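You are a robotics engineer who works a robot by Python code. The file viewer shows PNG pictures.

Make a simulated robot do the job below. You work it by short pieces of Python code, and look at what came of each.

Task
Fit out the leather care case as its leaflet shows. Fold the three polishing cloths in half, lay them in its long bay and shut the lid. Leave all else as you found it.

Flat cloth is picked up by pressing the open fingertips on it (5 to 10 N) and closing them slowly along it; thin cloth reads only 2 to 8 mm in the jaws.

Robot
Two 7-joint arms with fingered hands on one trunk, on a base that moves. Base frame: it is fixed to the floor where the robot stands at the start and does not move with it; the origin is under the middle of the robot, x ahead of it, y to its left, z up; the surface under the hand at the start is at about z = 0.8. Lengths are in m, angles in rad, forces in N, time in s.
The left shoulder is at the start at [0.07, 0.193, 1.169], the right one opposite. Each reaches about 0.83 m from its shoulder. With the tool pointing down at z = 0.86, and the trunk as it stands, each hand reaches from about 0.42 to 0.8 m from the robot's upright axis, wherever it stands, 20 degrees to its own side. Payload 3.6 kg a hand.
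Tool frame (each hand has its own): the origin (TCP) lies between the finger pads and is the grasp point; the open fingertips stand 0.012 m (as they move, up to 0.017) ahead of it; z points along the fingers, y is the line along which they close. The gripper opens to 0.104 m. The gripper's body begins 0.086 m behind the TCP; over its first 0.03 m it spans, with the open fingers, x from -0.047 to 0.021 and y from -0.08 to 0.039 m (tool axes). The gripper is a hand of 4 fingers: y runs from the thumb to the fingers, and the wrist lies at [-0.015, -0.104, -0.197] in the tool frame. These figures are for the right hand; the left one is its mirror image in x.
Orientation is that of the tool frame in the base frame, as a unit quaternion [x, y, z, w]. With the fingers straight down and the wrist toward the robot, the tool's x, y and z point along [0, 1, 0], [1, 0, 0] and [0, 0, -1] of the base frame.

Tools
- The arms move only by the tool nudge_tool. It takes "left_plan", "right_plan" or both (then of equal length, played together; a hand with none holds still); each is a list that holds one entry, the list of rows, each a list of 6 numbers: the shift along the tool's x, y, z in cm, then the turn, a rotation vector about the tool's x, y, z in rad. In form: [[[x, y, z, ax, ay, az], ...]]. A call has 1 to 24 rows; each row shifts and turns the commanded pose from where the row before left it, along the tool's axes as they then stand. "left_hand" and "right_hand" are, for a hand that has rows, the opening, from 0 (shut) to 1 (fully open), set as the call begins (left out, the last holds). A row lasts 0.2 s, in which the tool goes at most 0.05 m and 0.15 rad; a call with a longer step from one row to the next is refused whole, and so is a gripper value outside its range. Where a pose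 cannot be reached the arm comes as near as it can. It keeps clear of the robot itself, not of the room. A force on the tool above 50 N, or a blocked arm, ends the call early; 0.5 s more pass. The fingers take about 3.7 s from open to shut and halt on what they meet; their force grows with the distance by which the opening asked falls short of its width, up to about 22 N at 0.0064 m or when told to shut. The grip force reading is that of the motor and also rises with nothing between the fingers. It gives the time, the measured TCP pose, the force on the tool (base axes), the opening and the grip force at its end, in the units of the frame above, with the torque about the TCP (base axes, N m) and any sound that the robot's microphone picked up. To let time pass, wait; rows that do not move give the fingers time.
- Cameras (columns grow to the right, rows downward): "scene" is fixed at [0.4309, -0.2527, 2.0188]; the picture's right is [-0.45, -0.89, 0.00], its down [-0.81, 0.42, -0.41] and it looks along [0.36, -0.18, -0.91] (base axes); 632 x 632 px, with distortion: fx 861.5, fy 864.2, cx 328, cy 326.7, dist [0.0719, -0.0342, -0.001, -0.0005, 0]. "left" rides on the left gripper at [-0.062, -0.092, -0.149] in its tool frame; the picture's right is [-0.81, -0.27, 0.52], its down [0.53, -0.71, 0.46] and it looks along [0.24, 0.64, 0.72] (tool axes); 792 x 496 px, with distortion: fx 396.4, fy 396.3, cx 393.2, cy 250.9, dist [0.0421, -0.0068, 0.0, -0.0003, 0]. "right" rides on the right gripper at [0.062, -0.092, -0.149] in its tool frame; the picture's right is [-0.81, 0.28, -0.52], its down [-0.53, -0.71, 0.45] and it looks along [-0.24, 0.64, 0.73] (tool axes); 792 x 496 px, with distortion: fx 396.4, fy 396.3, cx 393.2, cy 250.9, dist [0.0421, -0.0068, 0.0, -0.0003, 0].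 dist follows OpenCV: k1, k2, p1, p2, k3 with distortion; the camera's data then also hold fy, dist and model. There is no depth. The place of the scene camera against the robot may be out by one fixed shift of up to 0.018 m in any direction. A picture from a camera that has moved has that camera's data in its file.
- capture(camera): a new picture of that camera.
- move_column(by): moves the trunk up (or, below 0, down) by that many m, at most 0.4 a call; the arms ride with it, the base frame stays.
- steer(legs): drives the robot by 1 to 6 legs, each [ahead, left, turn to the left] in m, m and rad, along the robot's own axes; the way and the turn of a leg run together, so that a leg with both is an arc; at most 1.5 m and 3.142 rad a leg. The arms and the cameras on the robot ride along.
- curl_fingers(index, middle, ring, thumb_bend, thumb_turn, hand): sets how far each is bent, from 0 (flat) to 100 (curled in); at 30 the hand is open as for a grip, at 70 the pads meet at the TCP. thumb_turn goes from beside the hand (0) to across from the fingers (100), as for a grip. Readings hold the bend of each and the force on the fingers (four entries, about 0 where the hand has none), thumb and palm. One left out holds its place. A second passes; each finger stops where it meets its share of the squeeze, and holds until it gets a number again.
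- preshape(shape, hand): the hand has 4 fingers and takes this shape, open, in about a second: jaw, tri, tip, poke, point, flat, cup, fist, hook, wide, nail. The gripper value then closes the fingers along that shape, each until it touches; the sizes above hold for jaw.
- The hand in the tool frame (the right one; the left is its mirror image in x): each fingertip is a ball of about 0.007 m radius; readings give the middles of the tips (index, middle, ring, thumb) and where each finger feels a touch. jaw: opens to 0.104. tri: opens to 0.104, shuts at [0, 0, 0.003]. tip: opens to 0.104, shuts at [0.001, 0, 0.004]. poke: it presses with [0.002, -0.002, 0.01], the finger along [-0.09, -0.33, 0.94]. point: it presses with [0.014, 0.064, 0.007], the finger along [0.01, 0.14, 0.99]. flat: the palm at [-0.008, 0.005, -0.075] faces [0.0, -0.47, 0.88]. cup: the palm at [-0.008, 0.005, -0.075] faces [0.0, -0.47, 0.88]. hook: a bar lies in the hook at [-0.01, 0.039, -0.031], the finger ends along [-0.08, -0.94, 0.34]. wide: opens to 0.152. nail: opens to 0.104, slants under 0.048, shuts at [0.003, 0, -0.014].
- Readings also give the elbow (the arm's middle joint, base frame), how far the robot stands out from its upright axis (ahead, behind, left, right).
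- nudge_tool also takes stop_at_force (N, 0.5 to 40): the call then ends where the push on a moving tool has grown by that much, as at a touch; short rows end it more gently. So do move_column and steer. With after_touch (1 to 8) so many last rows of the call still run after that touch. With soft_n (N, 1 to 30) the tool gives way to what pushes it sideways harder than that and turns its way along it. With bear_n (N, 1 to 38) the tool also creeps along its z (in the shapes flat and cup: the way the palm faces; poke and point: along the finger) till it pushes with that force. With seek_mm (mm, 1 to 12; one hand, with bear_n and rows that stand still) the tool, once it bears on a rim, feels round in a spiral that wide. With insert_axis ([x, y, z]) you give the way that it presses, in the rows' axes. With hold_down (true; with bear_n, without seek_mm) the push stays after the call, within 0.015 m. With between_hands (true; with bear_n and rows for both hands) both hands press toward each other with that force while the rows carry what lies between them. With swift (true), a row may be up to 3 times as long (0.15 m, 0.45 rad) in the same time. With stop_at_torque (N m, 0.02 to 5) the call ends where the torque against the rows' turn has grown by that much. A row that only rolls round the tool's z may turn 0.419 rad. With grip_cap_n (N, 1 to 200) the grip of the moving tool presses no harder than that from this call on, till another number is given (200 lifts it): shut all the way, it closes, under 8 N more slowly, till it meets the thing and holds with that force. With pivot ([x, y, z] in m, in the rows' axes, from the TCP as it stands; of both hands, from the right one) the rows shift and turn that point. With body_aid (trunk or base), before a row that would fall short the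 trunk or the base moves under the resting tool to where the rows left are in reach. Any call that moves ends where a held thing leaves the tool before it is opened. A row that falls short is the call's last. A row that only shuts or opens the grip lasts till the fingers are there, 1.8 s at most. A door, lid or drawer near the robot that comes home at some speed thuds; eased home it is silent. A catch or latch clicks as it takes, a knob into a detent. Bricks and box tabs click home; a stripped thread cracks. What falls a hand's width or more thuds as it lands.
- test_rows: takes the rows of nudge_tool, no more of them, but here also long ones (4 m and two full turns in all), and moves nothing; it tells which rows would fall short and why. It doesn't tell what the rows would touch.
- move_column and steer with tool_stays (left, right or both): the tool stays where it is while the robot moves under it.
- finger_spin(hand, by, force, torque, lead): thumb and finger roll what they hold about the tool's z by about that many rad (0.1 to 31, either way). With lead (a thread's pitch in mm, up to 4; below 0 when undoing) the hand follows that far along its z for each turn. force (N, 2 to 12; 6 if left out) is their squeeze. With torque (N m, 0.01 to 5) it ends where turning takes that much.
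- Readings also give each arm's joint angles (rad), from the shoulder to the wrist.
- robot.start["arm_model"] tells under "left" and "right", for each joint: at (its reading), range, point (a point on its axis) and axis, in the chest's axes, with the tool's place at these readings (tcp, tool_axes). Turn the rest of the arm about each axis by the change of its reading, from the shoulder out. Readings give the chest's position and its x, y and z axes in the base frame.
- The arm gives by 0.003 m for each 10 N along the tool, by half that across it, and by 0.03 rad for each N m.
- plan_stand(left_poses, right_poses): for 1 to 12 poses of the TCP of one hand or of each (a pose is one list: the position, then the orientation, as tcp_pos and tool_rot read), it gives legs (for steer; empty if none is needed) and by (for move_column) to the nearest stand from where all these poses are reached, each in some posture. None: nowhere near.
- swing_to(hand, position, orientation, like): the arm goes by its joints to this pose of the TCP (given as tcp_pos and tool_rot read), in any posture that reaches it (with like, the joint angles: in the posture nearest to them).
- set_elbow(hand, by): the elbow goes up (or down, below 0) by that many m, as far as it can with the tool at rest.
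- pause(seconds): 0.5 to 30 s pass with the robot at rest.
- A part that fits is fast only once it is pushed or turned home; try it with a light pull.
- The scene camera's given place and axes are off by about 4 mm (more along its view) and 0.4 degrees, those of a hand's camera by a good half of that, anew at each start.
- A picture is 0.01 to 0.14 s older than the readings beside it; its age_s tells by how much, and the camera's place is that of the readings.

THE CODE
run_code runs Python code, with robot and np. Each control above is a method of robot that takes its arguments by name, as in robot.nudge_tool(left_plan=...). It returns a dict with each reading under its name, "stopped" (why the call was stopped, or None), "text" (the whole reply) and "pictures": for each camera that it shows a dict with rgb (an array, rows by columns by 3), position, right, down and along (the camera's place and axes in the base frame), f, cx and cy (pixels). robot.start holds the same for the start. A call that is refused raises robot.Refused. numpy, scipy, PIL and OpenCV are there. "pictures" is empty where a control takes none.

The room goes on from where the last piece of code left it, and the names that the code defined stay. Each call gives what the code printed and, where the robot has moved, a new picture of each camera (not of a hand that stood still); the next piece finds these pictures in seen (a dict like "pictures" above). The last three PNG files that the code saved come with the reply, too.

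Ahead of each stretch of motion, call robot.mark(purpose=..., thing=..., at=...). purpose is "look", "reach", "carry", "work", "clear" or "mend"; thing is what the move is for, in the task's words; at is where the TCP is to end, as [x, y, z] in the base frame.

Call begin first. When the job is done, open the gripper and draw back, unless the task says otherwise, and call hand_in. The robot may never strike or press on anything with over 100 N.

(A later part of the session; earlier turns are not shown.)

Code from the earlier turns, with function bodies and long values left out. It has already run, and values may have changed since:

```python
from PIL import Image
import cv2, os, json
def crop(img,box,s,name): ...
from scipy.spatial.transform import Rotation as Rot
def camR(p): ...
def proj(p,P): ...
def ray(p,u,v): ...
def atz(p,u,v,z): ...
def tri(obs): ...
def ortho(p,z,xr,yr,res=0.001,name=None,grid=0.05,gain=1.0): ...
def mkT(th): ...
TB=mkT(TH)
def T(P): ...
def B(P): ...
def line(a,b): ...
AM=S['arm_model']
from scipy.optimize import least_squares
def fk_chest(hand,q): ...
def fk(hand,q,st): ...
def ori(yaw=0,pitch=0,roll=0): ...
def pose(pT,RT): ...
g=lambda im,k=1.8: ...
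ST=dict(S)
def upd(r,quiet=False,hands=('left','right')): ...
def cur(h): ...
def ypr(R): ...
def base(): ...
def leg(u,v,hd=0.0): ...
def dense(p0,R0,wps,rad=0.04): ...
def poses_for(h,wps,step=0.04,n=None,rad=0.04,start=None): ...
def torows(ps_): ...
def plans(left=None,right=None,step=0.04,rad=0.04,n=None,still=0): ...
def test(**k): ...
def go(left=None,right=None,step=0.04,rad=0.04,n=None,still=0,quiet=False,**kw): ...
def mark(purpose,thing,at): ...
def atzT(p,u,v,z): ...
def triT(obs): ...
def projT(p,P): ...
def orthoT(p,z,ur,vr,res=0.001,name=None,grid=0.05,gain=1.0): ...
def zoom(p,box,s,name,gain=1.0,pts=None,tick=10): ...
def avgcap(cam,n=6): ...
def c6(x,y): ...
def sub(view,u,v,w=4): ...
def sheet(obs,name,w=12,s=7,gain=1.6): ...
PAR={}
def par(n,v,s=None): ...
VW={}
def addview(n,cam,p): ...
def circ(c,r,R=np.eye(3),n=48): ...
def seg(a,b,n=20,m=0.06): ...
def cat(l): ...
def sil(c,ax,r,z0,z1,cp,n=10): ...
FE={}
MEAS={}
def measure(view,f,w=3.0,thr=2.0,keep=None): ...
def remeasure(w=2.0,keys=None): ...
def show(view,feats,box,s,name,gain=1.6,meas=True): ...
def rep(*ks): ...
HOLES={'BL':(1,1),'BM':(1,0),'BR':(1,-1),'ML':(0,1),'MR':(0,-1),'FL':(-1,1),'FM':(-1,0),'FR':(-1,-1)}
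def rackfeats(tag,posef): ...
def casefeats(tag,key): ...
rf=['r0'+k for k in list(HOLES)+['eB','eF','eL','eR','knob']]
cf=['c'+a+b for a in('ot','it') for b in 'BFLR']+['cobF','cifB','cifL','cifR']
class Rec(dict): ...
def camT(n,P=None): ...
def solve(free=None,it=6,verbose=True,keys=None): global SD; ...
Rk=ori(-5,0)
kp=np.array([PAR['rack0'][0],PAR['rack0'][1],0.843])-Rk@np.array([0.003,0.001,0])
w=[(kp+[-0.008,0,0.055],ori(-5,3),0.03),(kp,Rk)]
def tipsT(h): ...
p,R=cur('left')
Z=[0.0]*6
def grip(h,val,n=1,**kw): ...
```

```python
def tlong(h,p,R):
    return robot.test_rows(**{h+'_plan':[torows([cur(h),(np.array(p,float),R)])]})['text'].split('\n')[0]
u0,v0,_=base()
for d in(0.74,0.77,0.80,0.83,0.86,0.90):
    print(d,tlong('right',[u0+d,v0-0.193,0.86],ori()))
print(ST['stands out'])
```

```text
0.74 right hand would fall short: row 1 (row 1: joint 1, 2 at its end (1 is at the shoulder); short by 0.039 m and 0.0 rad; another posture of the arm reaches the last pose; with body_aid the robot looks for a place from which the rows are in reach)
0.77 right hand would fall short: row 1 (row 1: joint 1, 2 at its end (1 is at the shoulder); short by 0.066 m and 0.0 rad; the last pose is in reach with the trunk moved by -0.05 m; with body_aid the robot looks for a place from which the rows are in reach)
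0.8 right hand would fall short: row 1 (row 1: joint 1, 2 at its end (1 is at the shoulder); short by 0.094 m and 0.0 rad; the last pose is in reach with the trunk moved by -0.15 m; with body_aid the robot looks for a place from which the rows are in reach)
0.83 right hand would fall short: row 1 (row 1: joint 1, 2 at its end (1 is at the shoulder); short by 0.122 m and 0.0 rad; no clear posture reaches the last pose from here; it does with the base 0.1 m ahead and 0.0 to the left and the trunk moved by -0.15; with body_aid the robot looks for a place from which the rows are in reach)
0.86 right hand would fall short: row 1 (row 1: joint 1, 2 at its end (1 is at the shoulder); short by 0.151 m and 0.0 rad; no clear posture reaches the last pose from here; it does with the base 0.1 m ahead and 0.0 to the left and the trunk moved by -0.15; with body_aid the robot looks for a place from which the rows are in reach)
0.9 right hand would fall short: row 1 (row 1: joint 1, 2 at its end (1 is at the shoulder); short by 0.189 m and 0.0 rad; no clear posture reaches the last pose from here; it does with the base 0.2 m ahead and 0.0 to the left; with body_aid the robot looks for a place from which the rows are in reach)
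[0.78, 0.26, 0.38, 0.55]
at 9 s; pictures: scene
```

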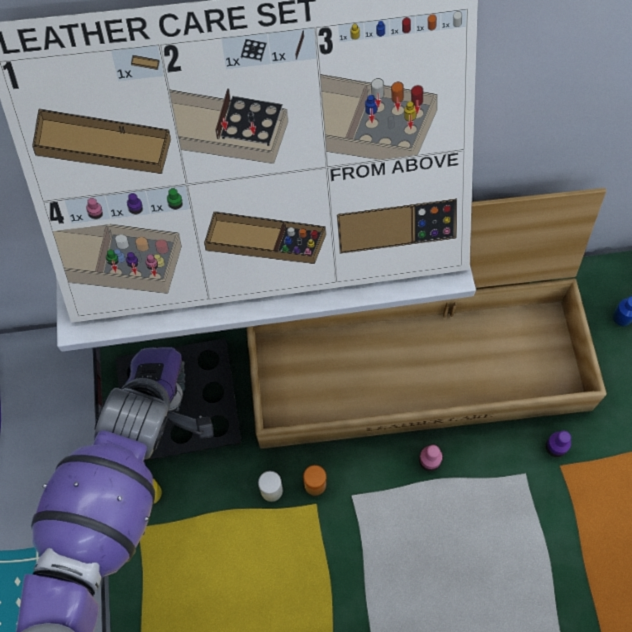

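```python
ql=np.array(ST['left_joint angles']); print(fk_chest('left',ql)[0],fk_chest('right',ql)[0]); print(fk_chest('left',ql)[1],fk_chest('right',ql)[1])
RNG=np.array(AM['left']['range'])
def chestT(st=None):
    st=st or ST; return T(st['chest position']),TB.T@np.array(st['chest axes']).T
def fkT(h,q,ch=None):
    c,C=ch or chestT(); p,R,pts=fk_chest(h,q); return C@p+c,C@R,pts@C.T+c
def ik(h,p,R,q0=None,ch=None,wq=0.003):
    q0=np.array(ST[h+'_joint angles'] if q0 is None else q0,float)
    def f(q):
        a,b,_=fkT(h,q,ch); return np.r_[a-p,0.3*Rot.from_matrix(b.T@R).as_rotvec(),wq*(q-q0)]
    o=least_squares(f,np.clip(q0,RNG[:,0]+.06,RNG[:,1]-.06),bounds=(RNG[:,0]+.05,RNG[:,1]-.05)); return o.x,float(np.linalg.norm(o.fun[:6]))
q,e=ik('right',np.array([0.72,-0.43,0.97]),ori(),[1.8,0.9,-1.45,1.9,0.7,-1.2,1.2]); print(q,e,fkT('right',q)[2])
test(right=[([0.72,-0.43,0.97],ori())])
```

```text
[0.7522 0.2206 0.0183] [ 0.7523 -0.2204  0.0184]
[[ 0.0794  0.8794  0.4694]
 [ 0.996  -0.0892 -0.0014]
 [ 0.0406  0.4677 -0.883 ]] [[-0.0795  0.8794  0.4694]
 [ 0.996   0.0891  0.0017]
 [-0.0403  0.4677 -0.8829]]
[ 1.8795  1.2843 -1.3744  2.0998  1.0475 -1.1849  0.8999] 3.5168919391746775e-05 [[ 0.2806 -0.2752  1.1699]
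 [ 0.2809 -0.3432  1.1699]
 [ 0.3072 -0.433   1.1652]
 [ 0.3966 -0.634   1.1548]
 [ 0.4811 -0.5872  1.1582]
 [ 0.6155 -0.445   1.1672]
 [ 0.6486 -0.445   1.1233]]
8 rows: every row is in reach
at 9 s; pictures: scene
```

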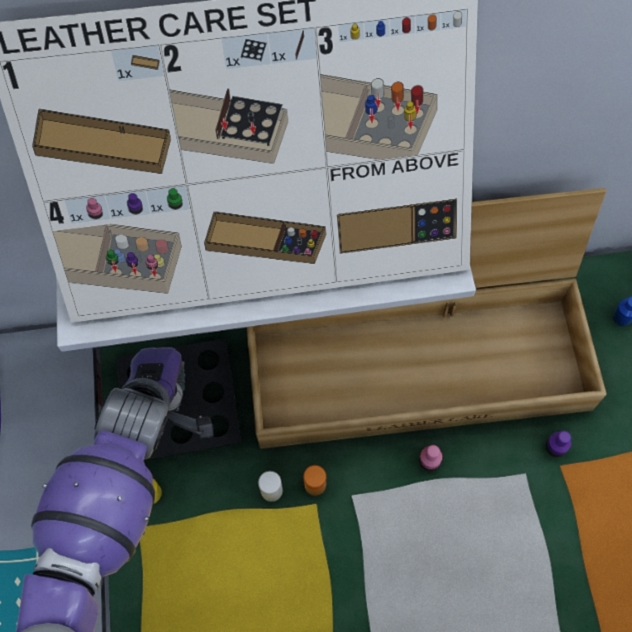

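```python
p,R=cur('left')
w=[(p+[-0.003,0,0.05],R,0.02),(p+[-0.028,0,0.08],R,0.02),(p+[-0.07,-0.02,0.092],ori(-8.7))]
if test(left=w):
    mark('carry','rack',[0.94,-0.438,0.85]); r=go(left=w,step=0.025); print(ST['left_fingertips'],ST['left_finger forces'])
```

```text
6 rows: every row is in reach
t 11.0 stopped: None
left T [0.8654 0.052  0.9352] ypr [-8.4 -0.3  0.4] F [-0.   0.1 -1. ] gap 0.007 grip 18.6
["left joints allow a turn about the tool's z of: [1.222, -1.92]"]
[[-0.0063, 0.0133, 0.0042], [0.0112, 0.0072, 0.0029], [0.0271, 0.0055, -0.0001], [-0.0018, -0.0115, 0.0022]] [12.8, 8.0, 0.0, 0.0, 14.9, 0.0]
at 11 s; pictures: scene, left
```

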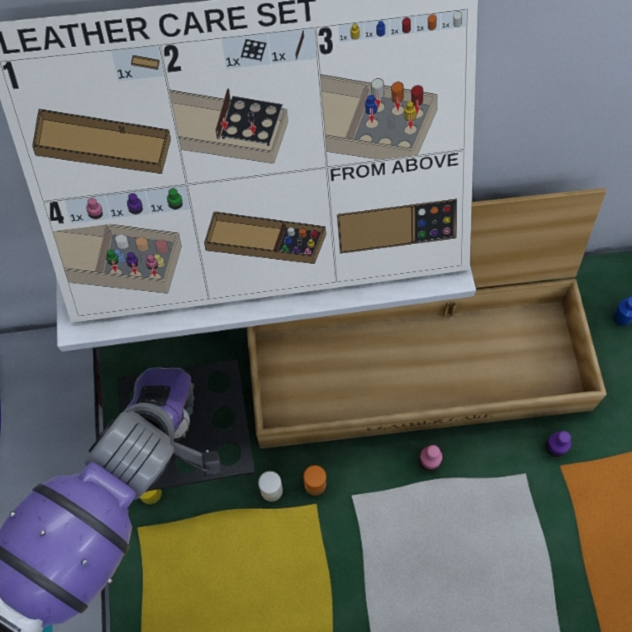

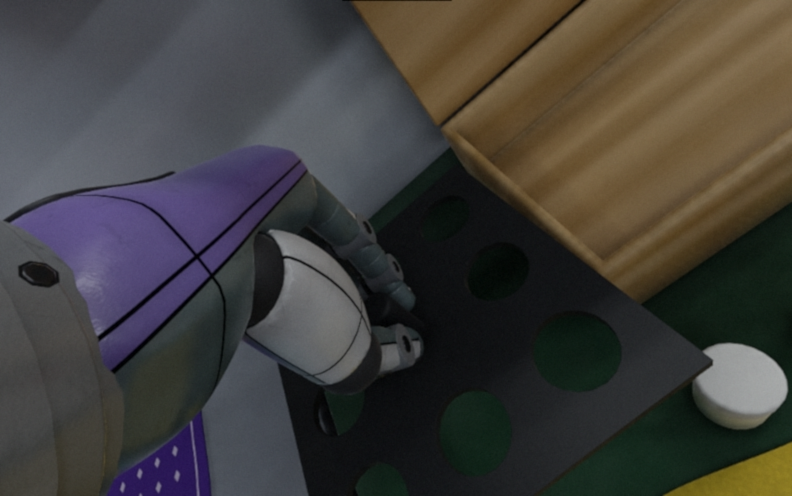

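```python
addview('L4','left',avgcap('left',6)); addview('S4','scene',avgcap('scene',6))
p,R=cur('left')
def pose6(key): return lambda P:(P[key][:3],cv2.Rodrigues(P[key][3:])[0])
def initrack(key,view,px):
    def f(x):
        R_=cv2.Rodrigues(x[3:])[0]; d=PAR['rackd']
        return np.concatenate([proj(camT(view),x[:3]+R_@np.array([HOLES[k][0]*d[2],HOLES[k][1]*d[2],d[4]]))[0]-uv for k,uv in px.items()])
    o=least_squares(f,np.r_[cur('left')[0]-[0,0,0.042],0,0,0]); print(o.fun); par(key,o.x,[.01]*3+[.1]*3)
initrack('rack4','L4',dict(BR=(444,218),MR=(498,271),FR=(577,351),FM=(476,432)))
rackfeats('r4',pose6('rack4'))
for f in('BR','MR','FR','FM','eR','eF'): measure('L4','r4'+f,4,1.0,keep=lambda i,uv:uv[0]>420)
for f in('BR','MR','eR'): measure('S4','r4'+f,4,1.0)
measure('L4','cobF',4,2,keep=lambda i,uv:uv[0]>650)
solve(); remeasure(); solve(); rep('rack4','cam_left','cam_scene'); print('tilt deg',np.degrees(PAR['rack4'][3:]))
c,Rr=pose6('rack4')(PAR); print('in tool',R.T@(c-p), 'feet z',[round((c+Rr@np.array([a*.08,b*.08,0]))[2],4) for a in(1,-1) for b in(1,-1)])
rf4=['r4'+k for k in list(HOLES)+['eB','eF','eL','eR','knob']]
show('L4',rf4+cf,(250,100,792,496),2.2,'a.png',2.5)
```

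```text
[ 0.2604 -0.1921 -0.46    0.3186  0.1824 -0.1042  0.0116 -0.0233]
blocks 89 worse than 0.4 px: {'S:r0eR': (24, 0.45), 'S:citF': (40, 0.54), 'L3:r0FR': (32, 0.44), 'L4:r4MR': (32, 0.83), 'L4:r4FR': (24, 0.77), 'L4:r4eR': (19, 0.49), 'L4:r4eF': (6, 0.44), 'S:piT': (2, 0.52)}
blocks 89 worse than 0.4 px: {'S:r0eR': (24, 0.46), 'S:citF': (40, 0.53), 'L4:r4FR': (30, 0.41), 'L4:r4eR': (24, 0.47), 'L4:r4eF': (4, 0.48), 'S:piT': (2, 0.52)}
rack4 [ 0.8642  0.0538  0.8913 -0.0136  0.0658  0.0632] +- [0.0013 0.0018 0.0011 0.0033 0.002  0.0017]
cam_left [ 0.0008  0.0012 -0.0018 -0.0019 -0.002  -0.0012] +- [0.0015 0.0012 0.001  0.001  0.0012 0.0011]
cam_scene [0.0018 0.0003 0.0089 0.0022 0.0003 0.0026] +- [0.0023 0.0022 0.0022 0.0015 0.0014 0.0014]
tilt deg [-0.7779  3.7698  3.6235]
in tool [ 0.0013 -0.0012  0.0439] feet z [np.float64(0.8851), np.float64(0.8869), np.float64(0.8957), np.float64(0.8975)]
at 11 s; pictures: a.png
```

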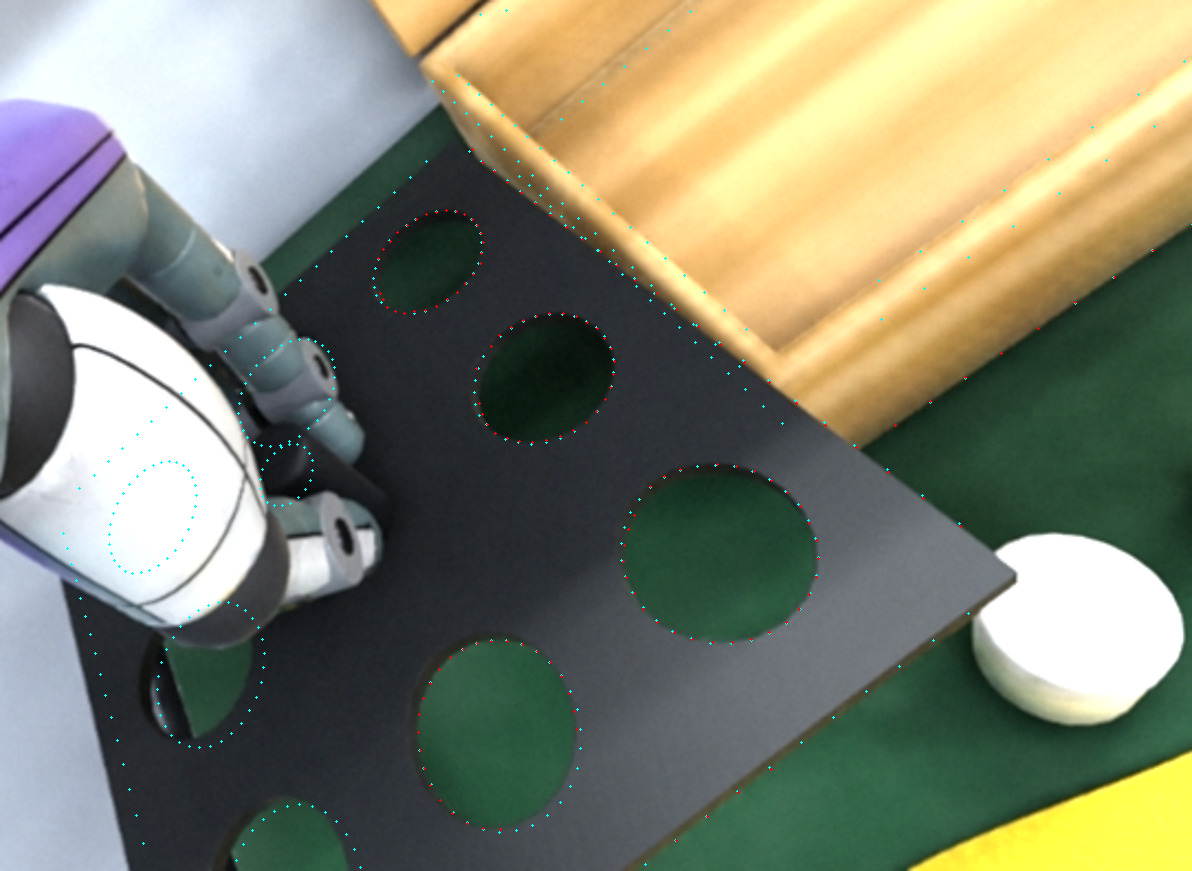

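```python
par('rackt',[0.004],[0.002])
def rackthru(tag,posef):
    def hole(ij):
        def f(P,cp):
            c,R=posef(P); d=P['rackd']; cc=c+R@np.array([ij[0]*d[2],ij[1]*d[2],d[4]]); X,t=circ(cc,d[3],R,32)
            far=((X-cc)@(cc-cp))>0; return X-np.outer(far,R[:,2])*P['rackt'][0],t
        return f
    for k,ij in HOLES.items(): FE[tag+k]=hole(ij)
    def edge(a,b):
        def f(P,cp):
            c,R=posef(P); d=P['rackd']; nrm=R@np.array([a[0]+b[0],a[1]+b[1],0])/2; z=d[4]-(P['rackt'][0] if nrm@(cp-c)>d[0] else 0)
            return seg(c+R@np.array([a[0]*d[0],a[1]*d[1],z]),c+R@np.array([b[0]*d[0],b[1]*d[1],z]),24,0.1)
        return f
    for k,(a,b) in dict(eB=((1,1),(1,-1)),eF=((-1,1),(-1,-1)),eL=((1,1),(-1,1)),eR=((1,-1),(-1,-1))).items(): FE[tag+k]=edge(a,b)
rackthru('r4',pose6('rack4'))
for k in [k for k in MEAS if k[1][:2]=='r4']: del MEAS[k]
for f in('FR','FM','eR','eF','BR'): measure('L4','r4'+f,4,1.0,keep=lambda i,uv:uv[0]>420)
for f in('BR','MR','eR'): measure('S4','r4'+f,3,1.0)
solve(['rack4','rackt'],verbose=False); remeasure(3,[k for k in MEAS if k[1][:2]=='r4']); solve(); remeasure(); solve(); rep('rack4','rackt','cam_left','cam_scene'); print('tilt deg',np.degrees(PAR['rack4'][3:]))
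c,Rr=pose6('rack4')(PAR); fz=[round((c+Rr@np.array([a*.08,b*.08,0]))[2],4) for a in(1,-1) for b in(1,-1)]; print(fz)
assert min(fz)>0.879
def swing(h,p,R,like=None):
    po=pose(p,R); k={} if like is None else dict(like=[float(x) for x in like])
    return upd(robot.swing_to(hand=h,position=po[:3],orientation=po[3:],**k),hands=[h])
mark('reach','divider',[0.74,-0.43,0.97])
r=swing('right',[0.74,-0.43,0.97],ori(),[1.88,1.1,-1.4,2.0,0.9,-1.2,1.0]); print(ST['right_joint angles'],T(ST['right_elbow']),ST['stands out'])
```

```text
blocks 88 worse than 0.4 px: {'S:citF': (40, 0.52), 'S:piT': (2, 0.53)}
blocks 88 worse than 0.4 px: {'S:citF': (40, 0.52), 'S:piT': (2, 0.53)}
rack4 [0.8643 0.0548 0.8944 0.0397 0.0715 0.0597] +- [0.0013 0.0018 0.0011 0.0034 0.0019 0.0017]
rackt [0.004] +- [0.0002]
cam_left [ 0.0007  0.001  -0.0019 -0.0029 -0.001  -0.0009] +- [0.0015 0.0012 0.001  0.001  0.0012 0.0011]
cam_scene [ 0.0021 -0.0009  0.0094  0.001   0.0001  0.0026] +- [0.0023 0.0021 0.0022 0.0015 0.0014 0.0014]
tilt deg [2.2741 4.099  3.419 ]
[np.float64(0.8921), np.float64(0.8854), np.float64(0.9034), np.float64(0.8967)]
t 13.7 stopped: None
right T [ 0.7404 -0.4308  0.97  ] ypr [-0.2 -0.1 -0.2] F [-0.  -0.2  0.1] gap 0.1037 grip 0.1
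[1.843, 1.227, -1.318, 2.018, 1.051, -1.203, 0.86] [ 0.4122 -0.6268  1.148 ] [0.71, 0.26, 0.45, 0.55]
at 14 s; pictures: scene, right
```

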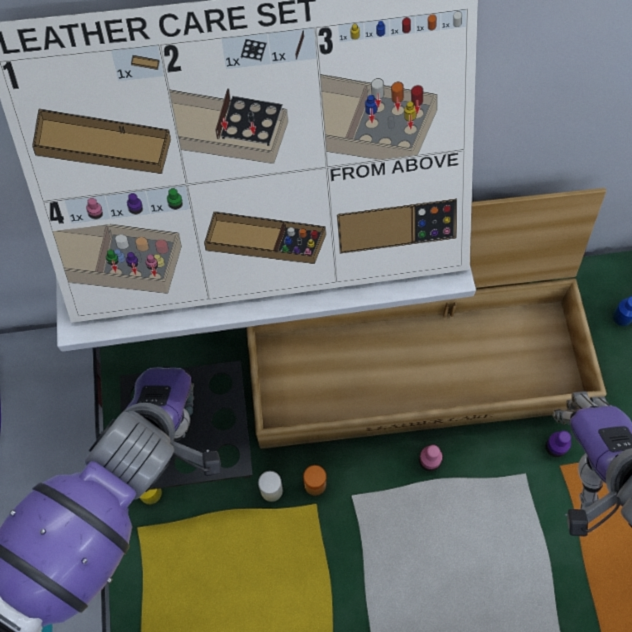

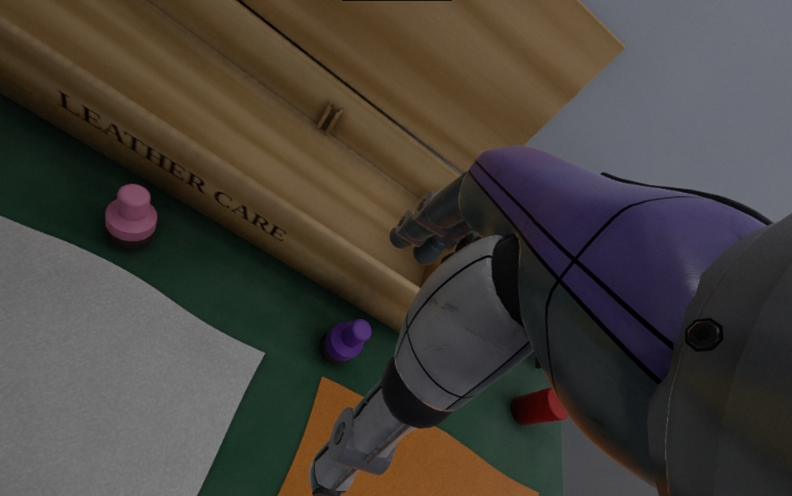

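```python
addview('R2','right',avgcap('right',6))
p,R=cur('left'); c,Rr=pose6('rack4')(PAR)
def hand_for(h,c,Rr,ct,Rt):
    p,R=cur(h); D=Rt@Rr.T; return np.array(ct)+D@(p-c),D@R
pt,Rt=hand_for('left',c,Rr,[0.865,-0.165,0.889],mkT(PAR['case0'][2])); print(pt,ypr(Rt))
if test(left=[(pt,Rt)]):
    mark('carry','rack',[0.94,-0.438,0.85]); r=go(left=[(pt,Rt)],step=0.04)
    r=upd(robot.steer(legs=[leg(0.26,-0.41)])); print(base(),ST['stands out'],ST['left_fingertips'])
```

```text
[ 0.8629 -0.1664  0.9296] [-12.2   4.   -1.3]
8 rows: every row is in reach
t 15.8 stopped: None
left T [ 0.8624 -0.1667  0.9296] ypr [-12.3   4.3  -1.3] F [ 0.1  0.1 -1. ] gap 0.0065 grip 18.0
["left joints allow a turn about the tool's z of: [1.396, -1.396]"]
t 18.8 stopped: None
left T [ 0.9126 -0.4279  0.9298] ypr [-12.4   4.5  -1.3] F [ 0.2  0.1 -0.9] gap 0.0067 grip 18.0
right T [ 0.7902 -0.6918  0.9701] ypr [-0.4 -0.1 -0.1] F [0.  0.  0.1] gap 0.1037 grip 0.1
(np.float64(0.25917121232040086), np.float64(-0.4117923417262319), np.float64(0.0060658503988658685)) [0.7, 0.26, 0.33, 0.55] [[-0.0065, 0.0114, 0.0038], [0.011, 0.0073, 0.0045], [0.0271, 0.0055, -0.0001], [-0.0001, -0.0124, 0.0023]]
at 19 s; pictures: scene, right, left
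```

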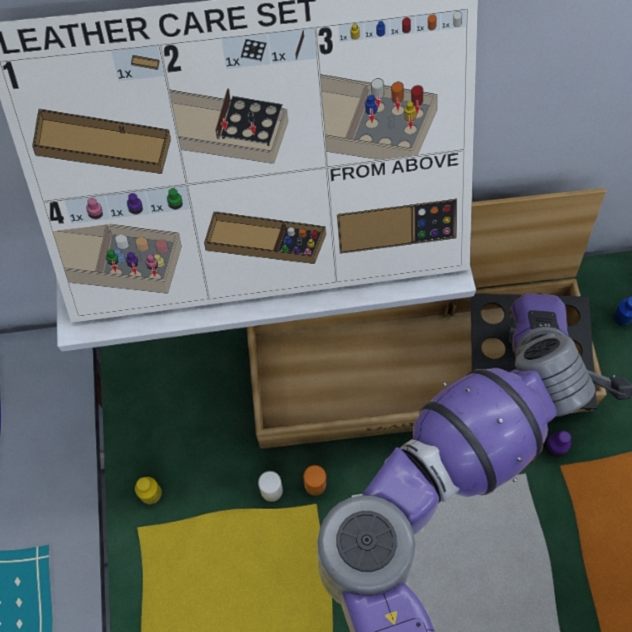

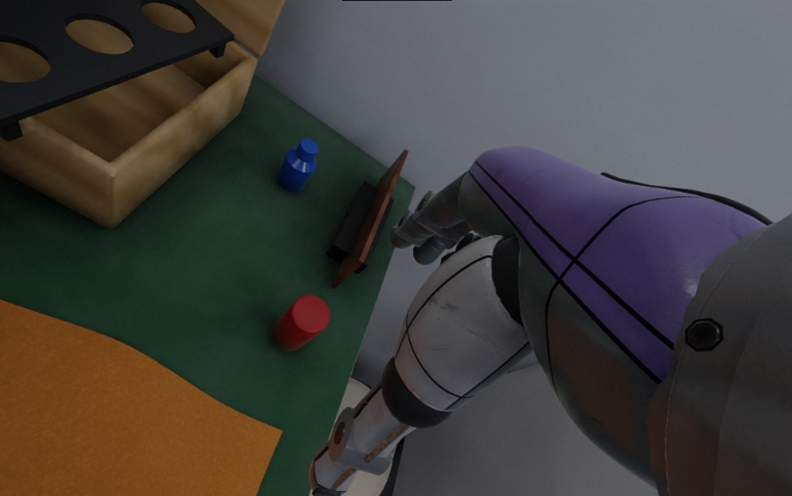

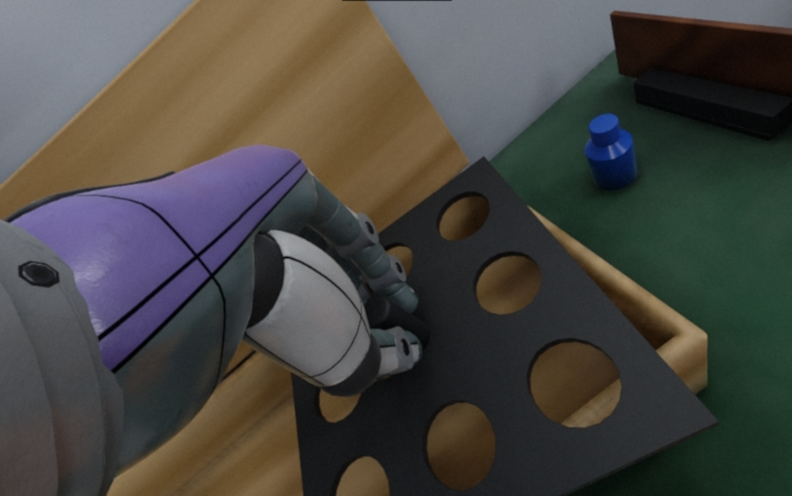

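```python
addview('L5','left',avgcap('left',6)); addview('S5','scene',avgcap('scene',6)); addview('R3','right',avgcap('right',6))
initrack('rack5','L5',dict(BR=(464,216),MR=(508,284),FR=(575,383),FM=(461,445)))
rackthru('r5',pose6('rack5'))
rf5=['r5'+k for k in list(HOLES)+['eB','eF','eL','eR']]
for f in('BR','MR','FR','FM','eR','eF','eB','FL'): measure('L5','r5'+f,5,1.5,keep=(lambda i,uv:uv[0]>410) if f!='FL' else None)
solve(['rack5'],verbose=False)
for f in('BL','ML','eL','eB'): measure('S5','r5'+f,3,3,keep=lambda i,uv:uv[0]<510 and uv[1]<365)
measure('R3','r5eR',5,3); remeasure(3,[k for k in MEAS if k[1][:2]=='r5'])
for v_,fs in{'R3':['cobR','cobF','citR'],'R2':['cobF','citF']}.items():
    for f in fs: measure(v_,f,4,2.0,keep={'R3':lambda i,uv:uv[1]>70+(0 if uv[0]>100 else 80),'R2':lambda i,uv:uv[0]<385}.get(v_))
measure('L5','cotR',4,3,keep=lambda i,uv:uv[0]>545)
solve(); remeasure(); solve(); rep('rack5','cased','case0','cam_left','cam_right','cam_scene','v_L5','v_R3','v_R2'); print('tilt deg',np.degrees(PAR['rack5'][3:]))
show('L5',rf5+cf,(280,100,792,496),2.3,'a.png',2); show('R3',rf5+cf,(0,0,300,250),4,'b.png',2); show('R2',cf,(0,0,500,380),2.6,'c.png',2)
```

```text
[-0.2265  0.2895  0.2997 -0.488  -0.1144  0.2681  0.0272 -0.0771]
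blocks 107 worse than 0.4 px: {'S:citF': (40, 0.51), 'L5:r5eF': (7, 0.47), 'S:piT': (2, 0.54)}
blocks 107 worse than 0.4 px: {'S:citF': (40, 0.51), 'S:piT': (2, 0.54)}
rack5 [ 0.9147 -0.428   0.8883 -0.0356 -0.0162 -0.1777] +- [0.0012 0.0015 0.0009 0.0018 0.0013 0.0013]
cased [0.0912 0.2449 0.0667 0.0076 0.0026] +- [0.0037 0.0003 0.0003 0.0001 0.0006]
case0 [ 0.9415 -0.2825 -0.0073] +- [0.0038 0.0015 0.0011]
cam_left [ 0.0007  0.0012 -0.0016 -0.0028 -0.0004 -0.0009] +- [0.0014 0.0012 0.001  0.0009 0.001  0.0009]
cam_right [ 0.0008 -0.0015  0.0006  0.0004  0.0033 -0.0021] +- [0.0014 0.0013 0.0011 0.0014 0.0017 0.0011]
cam_scene [ 0.0031  0.0001  0.0104  0.0015 -0.0007  0.0034] +- [0.0019 0.002  0.0015 0.0014 0.001  0.001 ]
v_L5 [ 0.0001 -0.0001  0.0001 -0.0001  0.0001 -0.0001] +- [0.0004 0.0004 0.0005 0.0007 0.0007 0.0007]
v_R3 [ 0.0003 -0.0002 -0.0004  0.0004  0.0004 -0.0004] +- [0.0005 0.0005 0.0005 0.0007 0.0007 0.0007]
v_R2 [ 0.0001 -0.0001 -0.0001 -0.0001  0.      0.    ] +- [0.0006 0.0005 0.0006 0.0008 0.0008 0.0007]
tilt deg [ -2.042   -0.9297 -10.1834]
at 19 s; pictures: a.png, b.png, c.png
```

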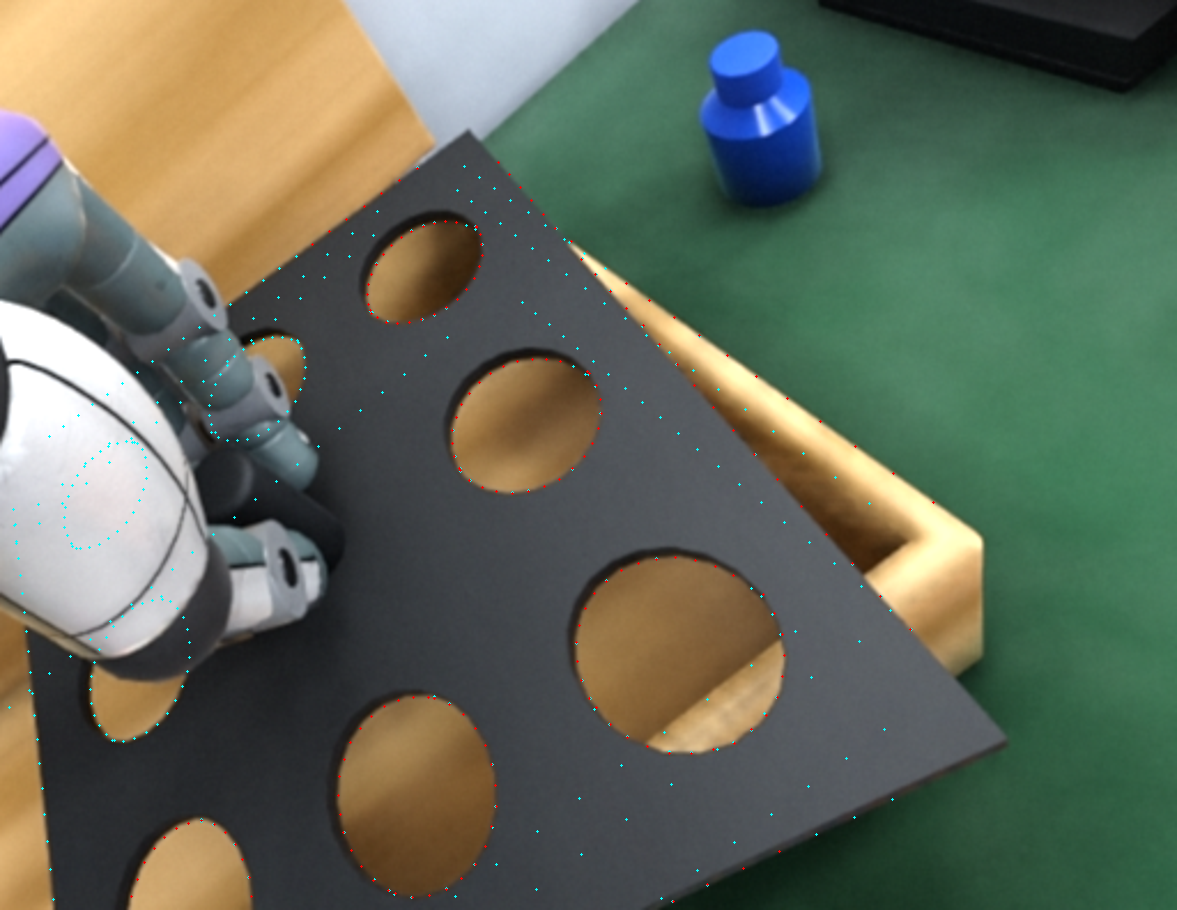

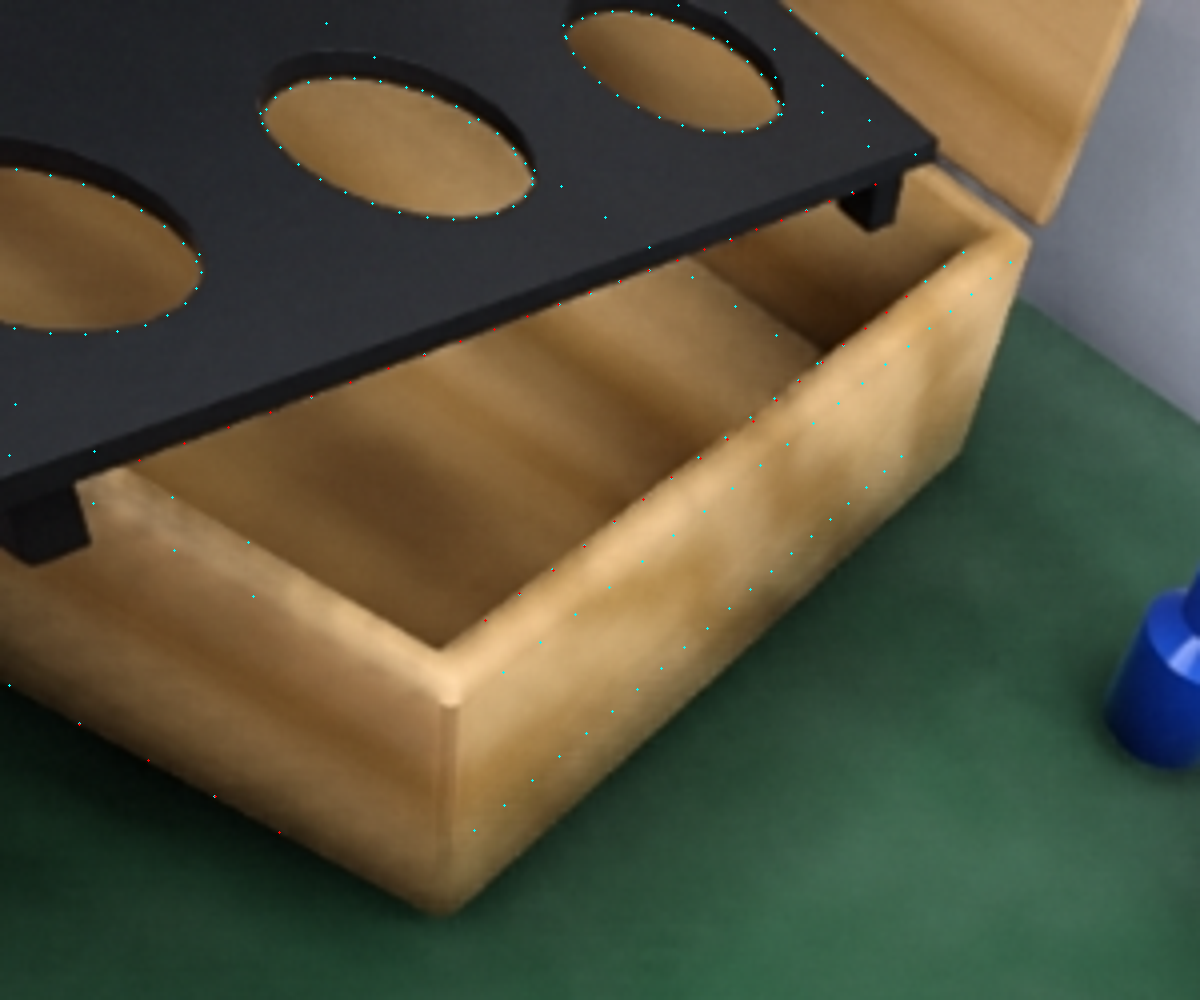

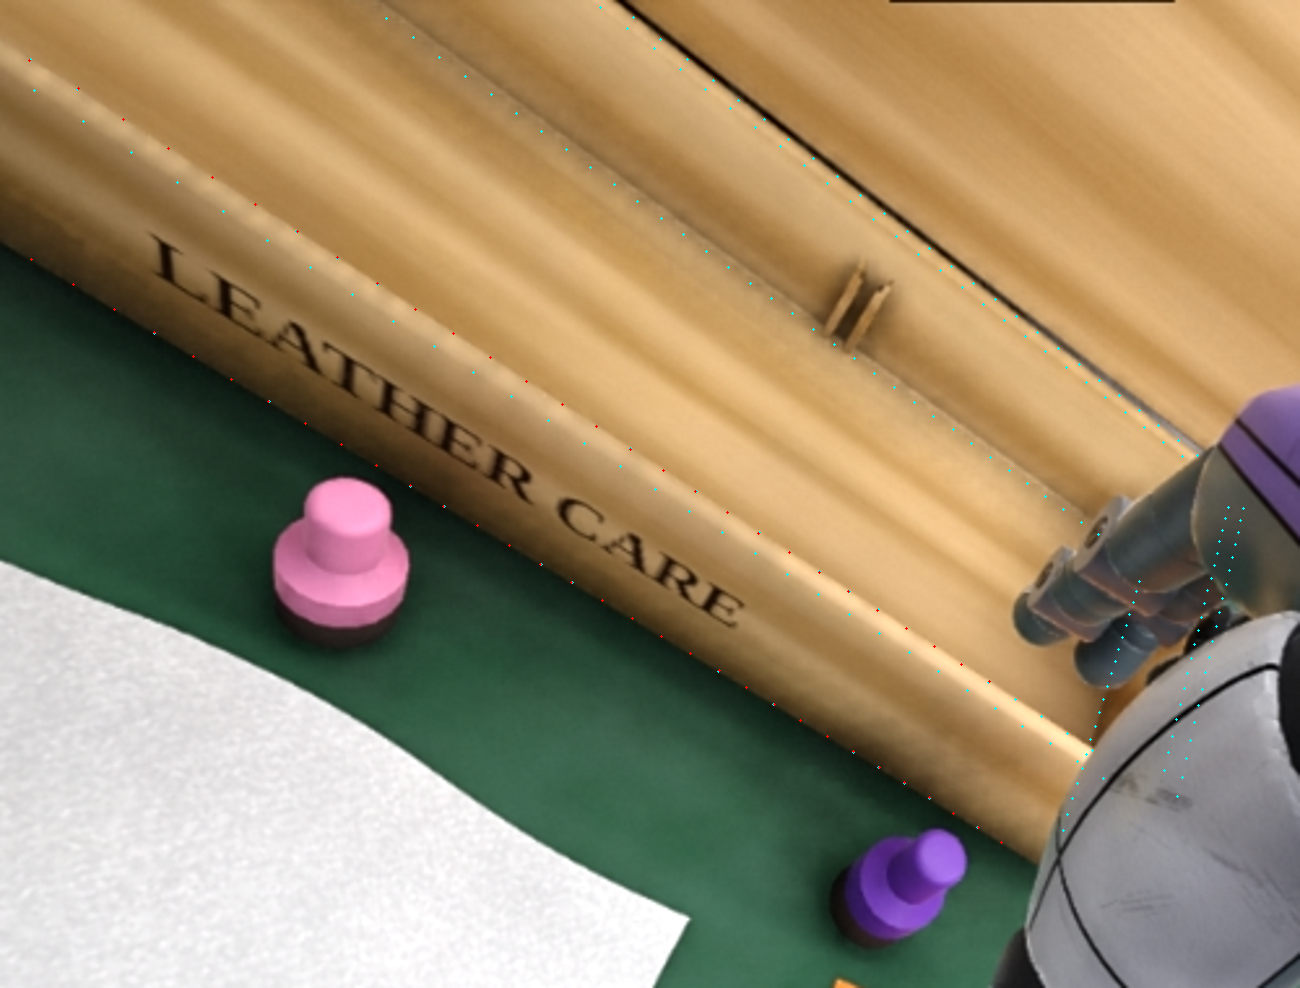

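```python
def zoomv(view,box,s,name,gain=1.6,pts=None,tick=5):
    c=camT(view); im=Image.fromarray(g(VW[view]['p']['rgb'],gain)).crop(box); im=np.array(im.resize((int(im.width*s),int(im.height*s)),Image.BICUBIC))
    for x in range(-(-box[0]//tick)*tick,box[2],tick):
        cc=int((x+.5-box[0])*s); cv2.line(im,(cc,0),(cc,6),(255,255,0),1)
        if x%(2*tick)==0: cv2.putText(im,str(x),(cc-12,18),0,0.4,(255,255,0),1)
    for y in range(-(-box[1]//tick)*tick,box[3],tick):
        cc=int((y+.5-box[1])*s); cv2.line(im,(0,cc),(6,cc),(255,255,0),1)
        if y%(2*tick)==0: cv2.putText(im,str(y),(8,cc+4),0,0.4,(255,255,0),1)
    if pts is not None:
        for u,v in proj(c,pts):
            if abs(u)<5000: cv2.circle(im,(int(round((u+.5-box[0])*s)),int(round((v+.5-box[1])*s))),1,(0,255,255),-1)
    if name: Image.fromarray(im).save(name)
    return im
def hcat(ims,name):
    H=max(i.shape[0] for i in ims); Image.fromarray(np.hstack([np.pad(i,((0,H-i.shape[0]),(0,4),(0,0))) for i in ims])).save(name)
def caseP(a,b,z): return np.array([PAR['case0'][0],PAR['case0'][1],PAR['z0'][0]])+mkT(PAR['case0'][2])@np.array([a,b,z])
def onplane(view,u,v,p0,n):
    c=camT(view); d=ray(c,u,v); return c['position']+d*((p0-c['position'])@n)/(d@n)
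def tocase(X): return mkT(PAR['case0'][2]).T@(X-caseP(0,0,0))
gridp=np.array([caseP(0.080,b,z) for b in np.arange(-0.075,-0.049,0.005) for z in np.arange(0.005,0.046,0.005)])
hcat([zoomv('R2',(310,92,352,142),10,None,1.9,gridp),zoomv('L1',(480,12,522,66),10,None,1.9,gridp),zoomv('S',(436,294,464,322),14,None,1.5,gridp)],'a.png')
# back wall
for v_,uv in (('R3',[(176,66.5),(203,85.5)]),('R1',[(322,49),(357,76)])):
    for q_ in uv: print(v_,'floor/back line at floor .003/.006/.008',[tocase(onplane(v_,*q_,caseP(0,0,f_),np.array([0,0,1.]))).round(4) for f_ in(.003,.006,.008)])
print('top BR outer corner',tocase(tri([(camT('R3'),257,60),(camT('R1'),390,49),(camT('S'),575.8,279)])[0]),'FR',tocase(tri([(camT('R3'),112.5,175),(camT('L5'),707,335),(camT('S'),605.5,393.5)])[0]))
zoomv('S',(550,265,590,310),14,'b.png',1.5,np.vstack([FE[f](PAR,None)[0] for f in('citB','cotB','citR','cotR','cifB','cifR')]+[caseP(a,-b,0.0667)[None] for a,b in((.0912,.2449),(.0836,.2373))]));
```

```text
R3 floor/back line at floor .003/.006/.008 [array([ 0.0885, -0.1769,  0.003 ]), array([ 0.0854, -0.1786,  0.006 ]), array([ 0.0833, -0.1796,  0.008 ])]
R3 floor/back line at floor .003/.006/.008 [array([ 0.0882, -0.2051,  0.003 ]), array([ 0.0851, -0.2064,  0.006 ]), array([ 0.0831, -0.2073,  0.008 ])]
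R1 floor/back line at floor .003/.006/.008 [array([ 0.0872, -0.1659,  0.003 ]), array([ 0.0823, -0.1668,  0.006 ]), array([ 0.079 , -0.1674,  0.008 ])]
R1 floor/back line at floor .003/.006/.008 [array([ 0.089, -0.225,  0.003]), array([ 0.0841, -0.2253,  0.006 ]), array([ 0.0808, -0.2256,  0.008 ])]
top BR outer corner [ 0.0904 -0.2446  0.0663] FR [-0.09   -0.244   0.0672]
at 19 s; pictures: a.png, b.png
```

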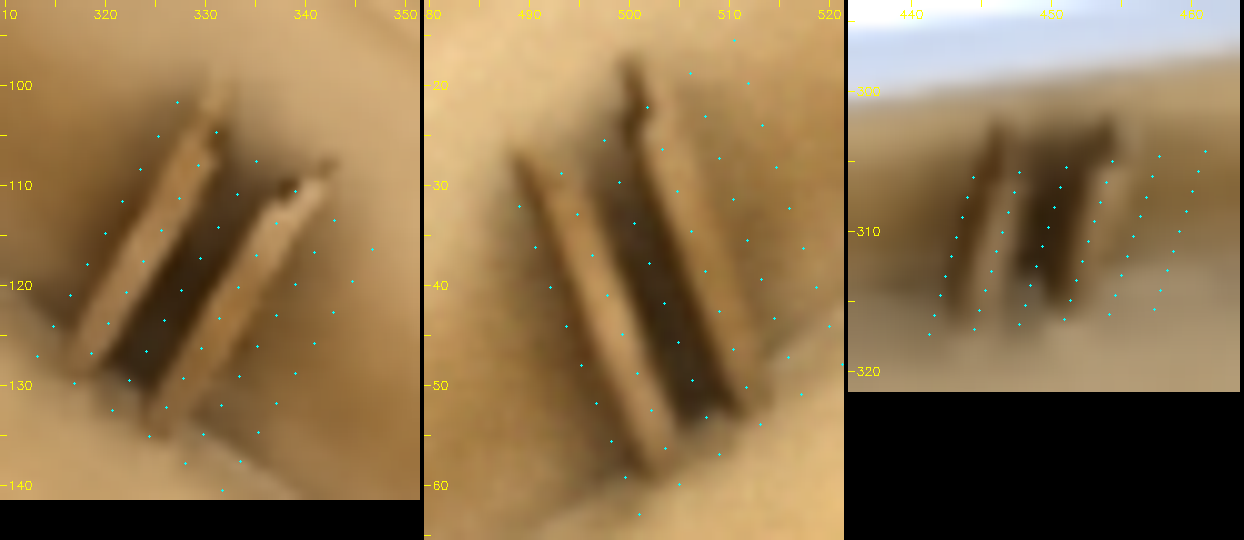

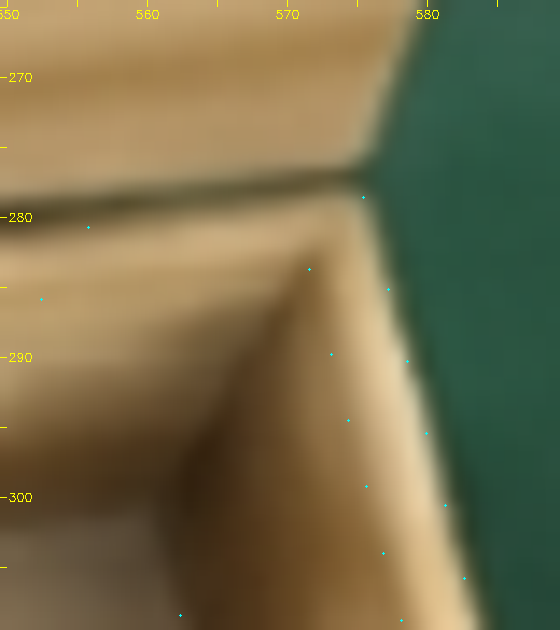

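```python
measure('R3','cifB',5,1.5,keep=lambda i,uv:172<uv[0]<205); measure('R1','cifB',4,1.0,keep=lambda i,uv:310<uv[0]<358); measure('S','cifB',3,1.5,keep=lambda i,uv:470<uv[0]<558)
measure('S','cifL',3,1.5); MEAS.pop(('S','cifL'),None); MEAS.pop(('S','cifR'),None)
solve(); remeasure(); solve(); rep('cased','case0','z0','rack5')
c,Rr=pose6('rack5')(PAR); BAY=lambda: caseP(0.0,-0.1537,0)
ct=BAY(); ct[2]=0.876
pt,Rt=hand_for('left',c,Rr,ct,mkT(PAR['case0'][2])); print(pt,ypr(Rt))
pm=(pt+cur('left')[0])/2; pm[2]=cur('left')[0][2]
if test(left=[(pt,Rt),(pt-[0,0,0.07],Rt)]):
    r=go(left=[(pt,Rt)],step=0.015); print(ST['left_fingertips'])
```

```text
blocks 109 worse than 0.4 px: {'S:citF': (40, 0.53), 'S:piT': (2, 0.54)}
blocks 109 worse than 0.4 px: {'S:citF': (40, 0.53), 'S:piT': (2, 0.54)}
cased [0.0921 0.2449 0.0668 0.0076 0.0062] +- [0.0003 0.0003 0.0003 0.0001 0.0006]
case0 [ 0.9425 -0.2823 -0.0072] +- [0.0012 0.0015 0.0011]
z0 [0.8004] +- [0.0009]
rack5 [ 0.9147 -0.4277  0.8883 -0.0358 -0.0161 -0.1777] +- [0.0012 0.0015 0.0009 0.0018 0.0013 0.0013]
[ 0.9401 -0.4379  0.9175] [-2.8  3.3  0.6]
5 rows: every row is in reach
t 20.4 stopped: None
left T [ 0.9399 -0.4387  0.9172] ypr [-2.8  3.2  0.7] F [-0.1  0.1 -1.1] gap 0.0057 grip 17.6
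["left joints allow a turn about the tool's z of: [1.222, -0.873]"]
[[-0.0062, 0.0119, 0.0044], [0.0108, 0.005, 0.0042], [0.0271, 0.0055, -0.0001], [-0.0008, -0.012, 0.0034]]
at 20 s; pictures: scene, left
```

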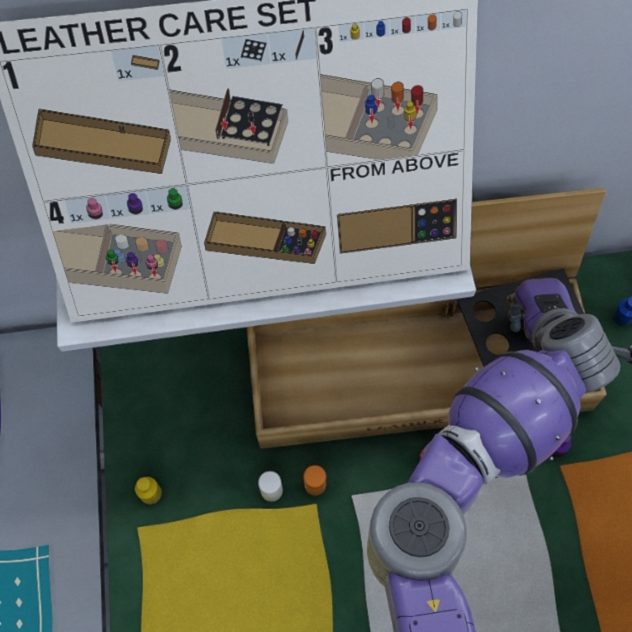

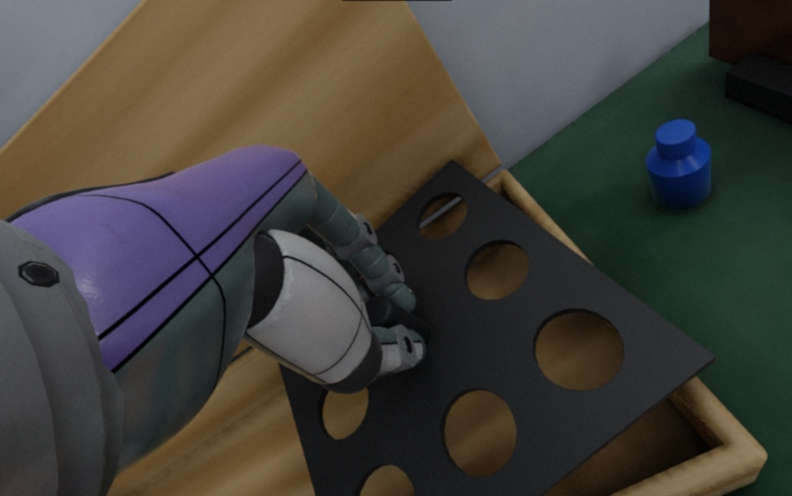

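```python
NV=[6]
def fit_held_rack(px=None,guess=None,n=3):
    k=NV[0]; NV[0]+=1; v=f'L{k}'; addview(v,'left',avgcap('left',n)); key=f'rack{k}'
    if px: initrack(key,v,px)
    else: par(key,guess,[.01]*3+[.2]*3)
    rackthru(f'r{k}',pose6(key)); ks=[]
    for w_ in((8,5,3,2) if not px else (5,3,2)):
        for f in('BR','MR','FR','FM','eR','eF','FL'):
            measure(v,f'r{k}'+f,w_,1.5,keep=(lambda i,uv:uv[0]>415) if f!='FL' else None)
        solve([key],verbose=False,keys=[q for q in MEAS if q[0]==v])
    print(PAR[key][:3],np.degrees(PAR[key][3:])); return v,key
v,key=fit_held_rack(dict(BR=(443,216),MR=(497,270),FR=(580,349),FM=(480,432)))
r=robot.capture(camera='left'); print(r['text'][:600])
r=upd(robot.pause(seconds=1.0),hands=['left']); print(ST['left_fingertips'],ST['left_finger forces'],ST['left_bend'])
v,key=fit_held_rack(guess=PAR[key])
```

```text
[-0.3798  0.1638  0.7265 -0.2649 -0.2905  0.0203 -0.0374  0.0853]
[ 0.9419 -0.4365  0.8756] [ 0.3756 -1.4574  9.8185]
taken
t 21.4 stopped: None
left T [ 0.94   -0.4386  0.9173] ypr [-2.8  3.3  0.8] F [-0.1  0.2 -1. ] gap 0.0059 grip 18.1
[[-0.0062, 0.0119, 0.0044], [0.0108, 0.005, 0.0042], [0.0271, 0.0055, -0.0001], [-0.0014, -0.0123, 0.0016]] [12.9, 6.8, 0.0, 0.1, 15.0, 0.0] [66.0, 70.0, 71.0, 66.0, 100.0]
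[ 0.9415 -0.4362  0.8758] [ 0.7012 -0.6414  9.6252]
at 21 s; pictures: scene
```

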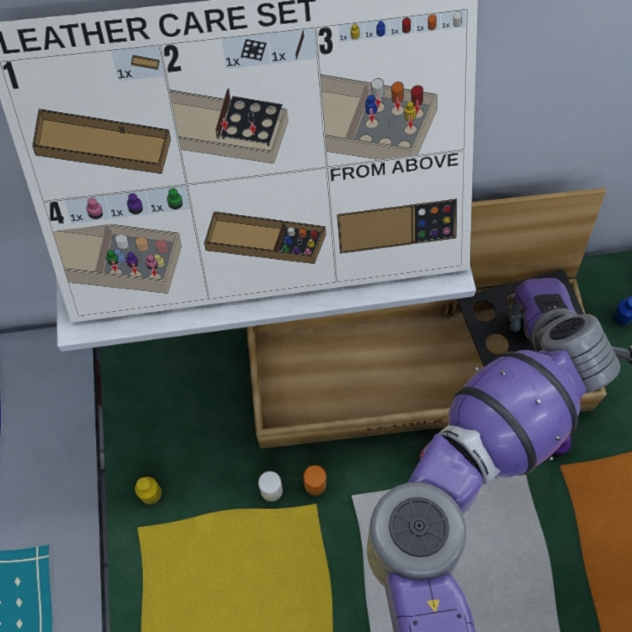

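```python
c,Rr=pose6(key)(PAR); ct=BAY(); ct[2]=0.873
pt,Rt=hand_for('left',c,Rr,ct,mkT(PAR['case0'][2])); print(pt,ypr(Rt))
r=go(left=[(pt,Rt)],step=0.015); print(ST['left_fingertips'])
v,key=fit_held_rack(guess=np.r_[ct,0,0,PAR['case0'][2]]); print(BAY())
```

```text
[ 0.9399 -0.4376  0.9145] [-12.8   2.8   0.1]
t 23.0 stopped: None
left T [ 0.9405 -0.4375  0.9148] ypr [-12.7   2.9  -0.4] F [ 0.1  0.  -1.1] gap 0.0067 grip 18.4
["left joints allow a turn about the tool's z of: [1.047, -1.047]"]
[[-0.0062, 0.0119, 0.0044], [0.0112, 0.0067, 0.0035], [0.0271, 0.0055, -0.0001], [-0.0014, -0.0123, 0.0016]]
[ 0.9419 -0.4357  0.8734] [ 0.3836 -0.2175 -1.5973]
[ 0.9414 -0.436   0.8004]
at 23 s; pictures: scene, left
```

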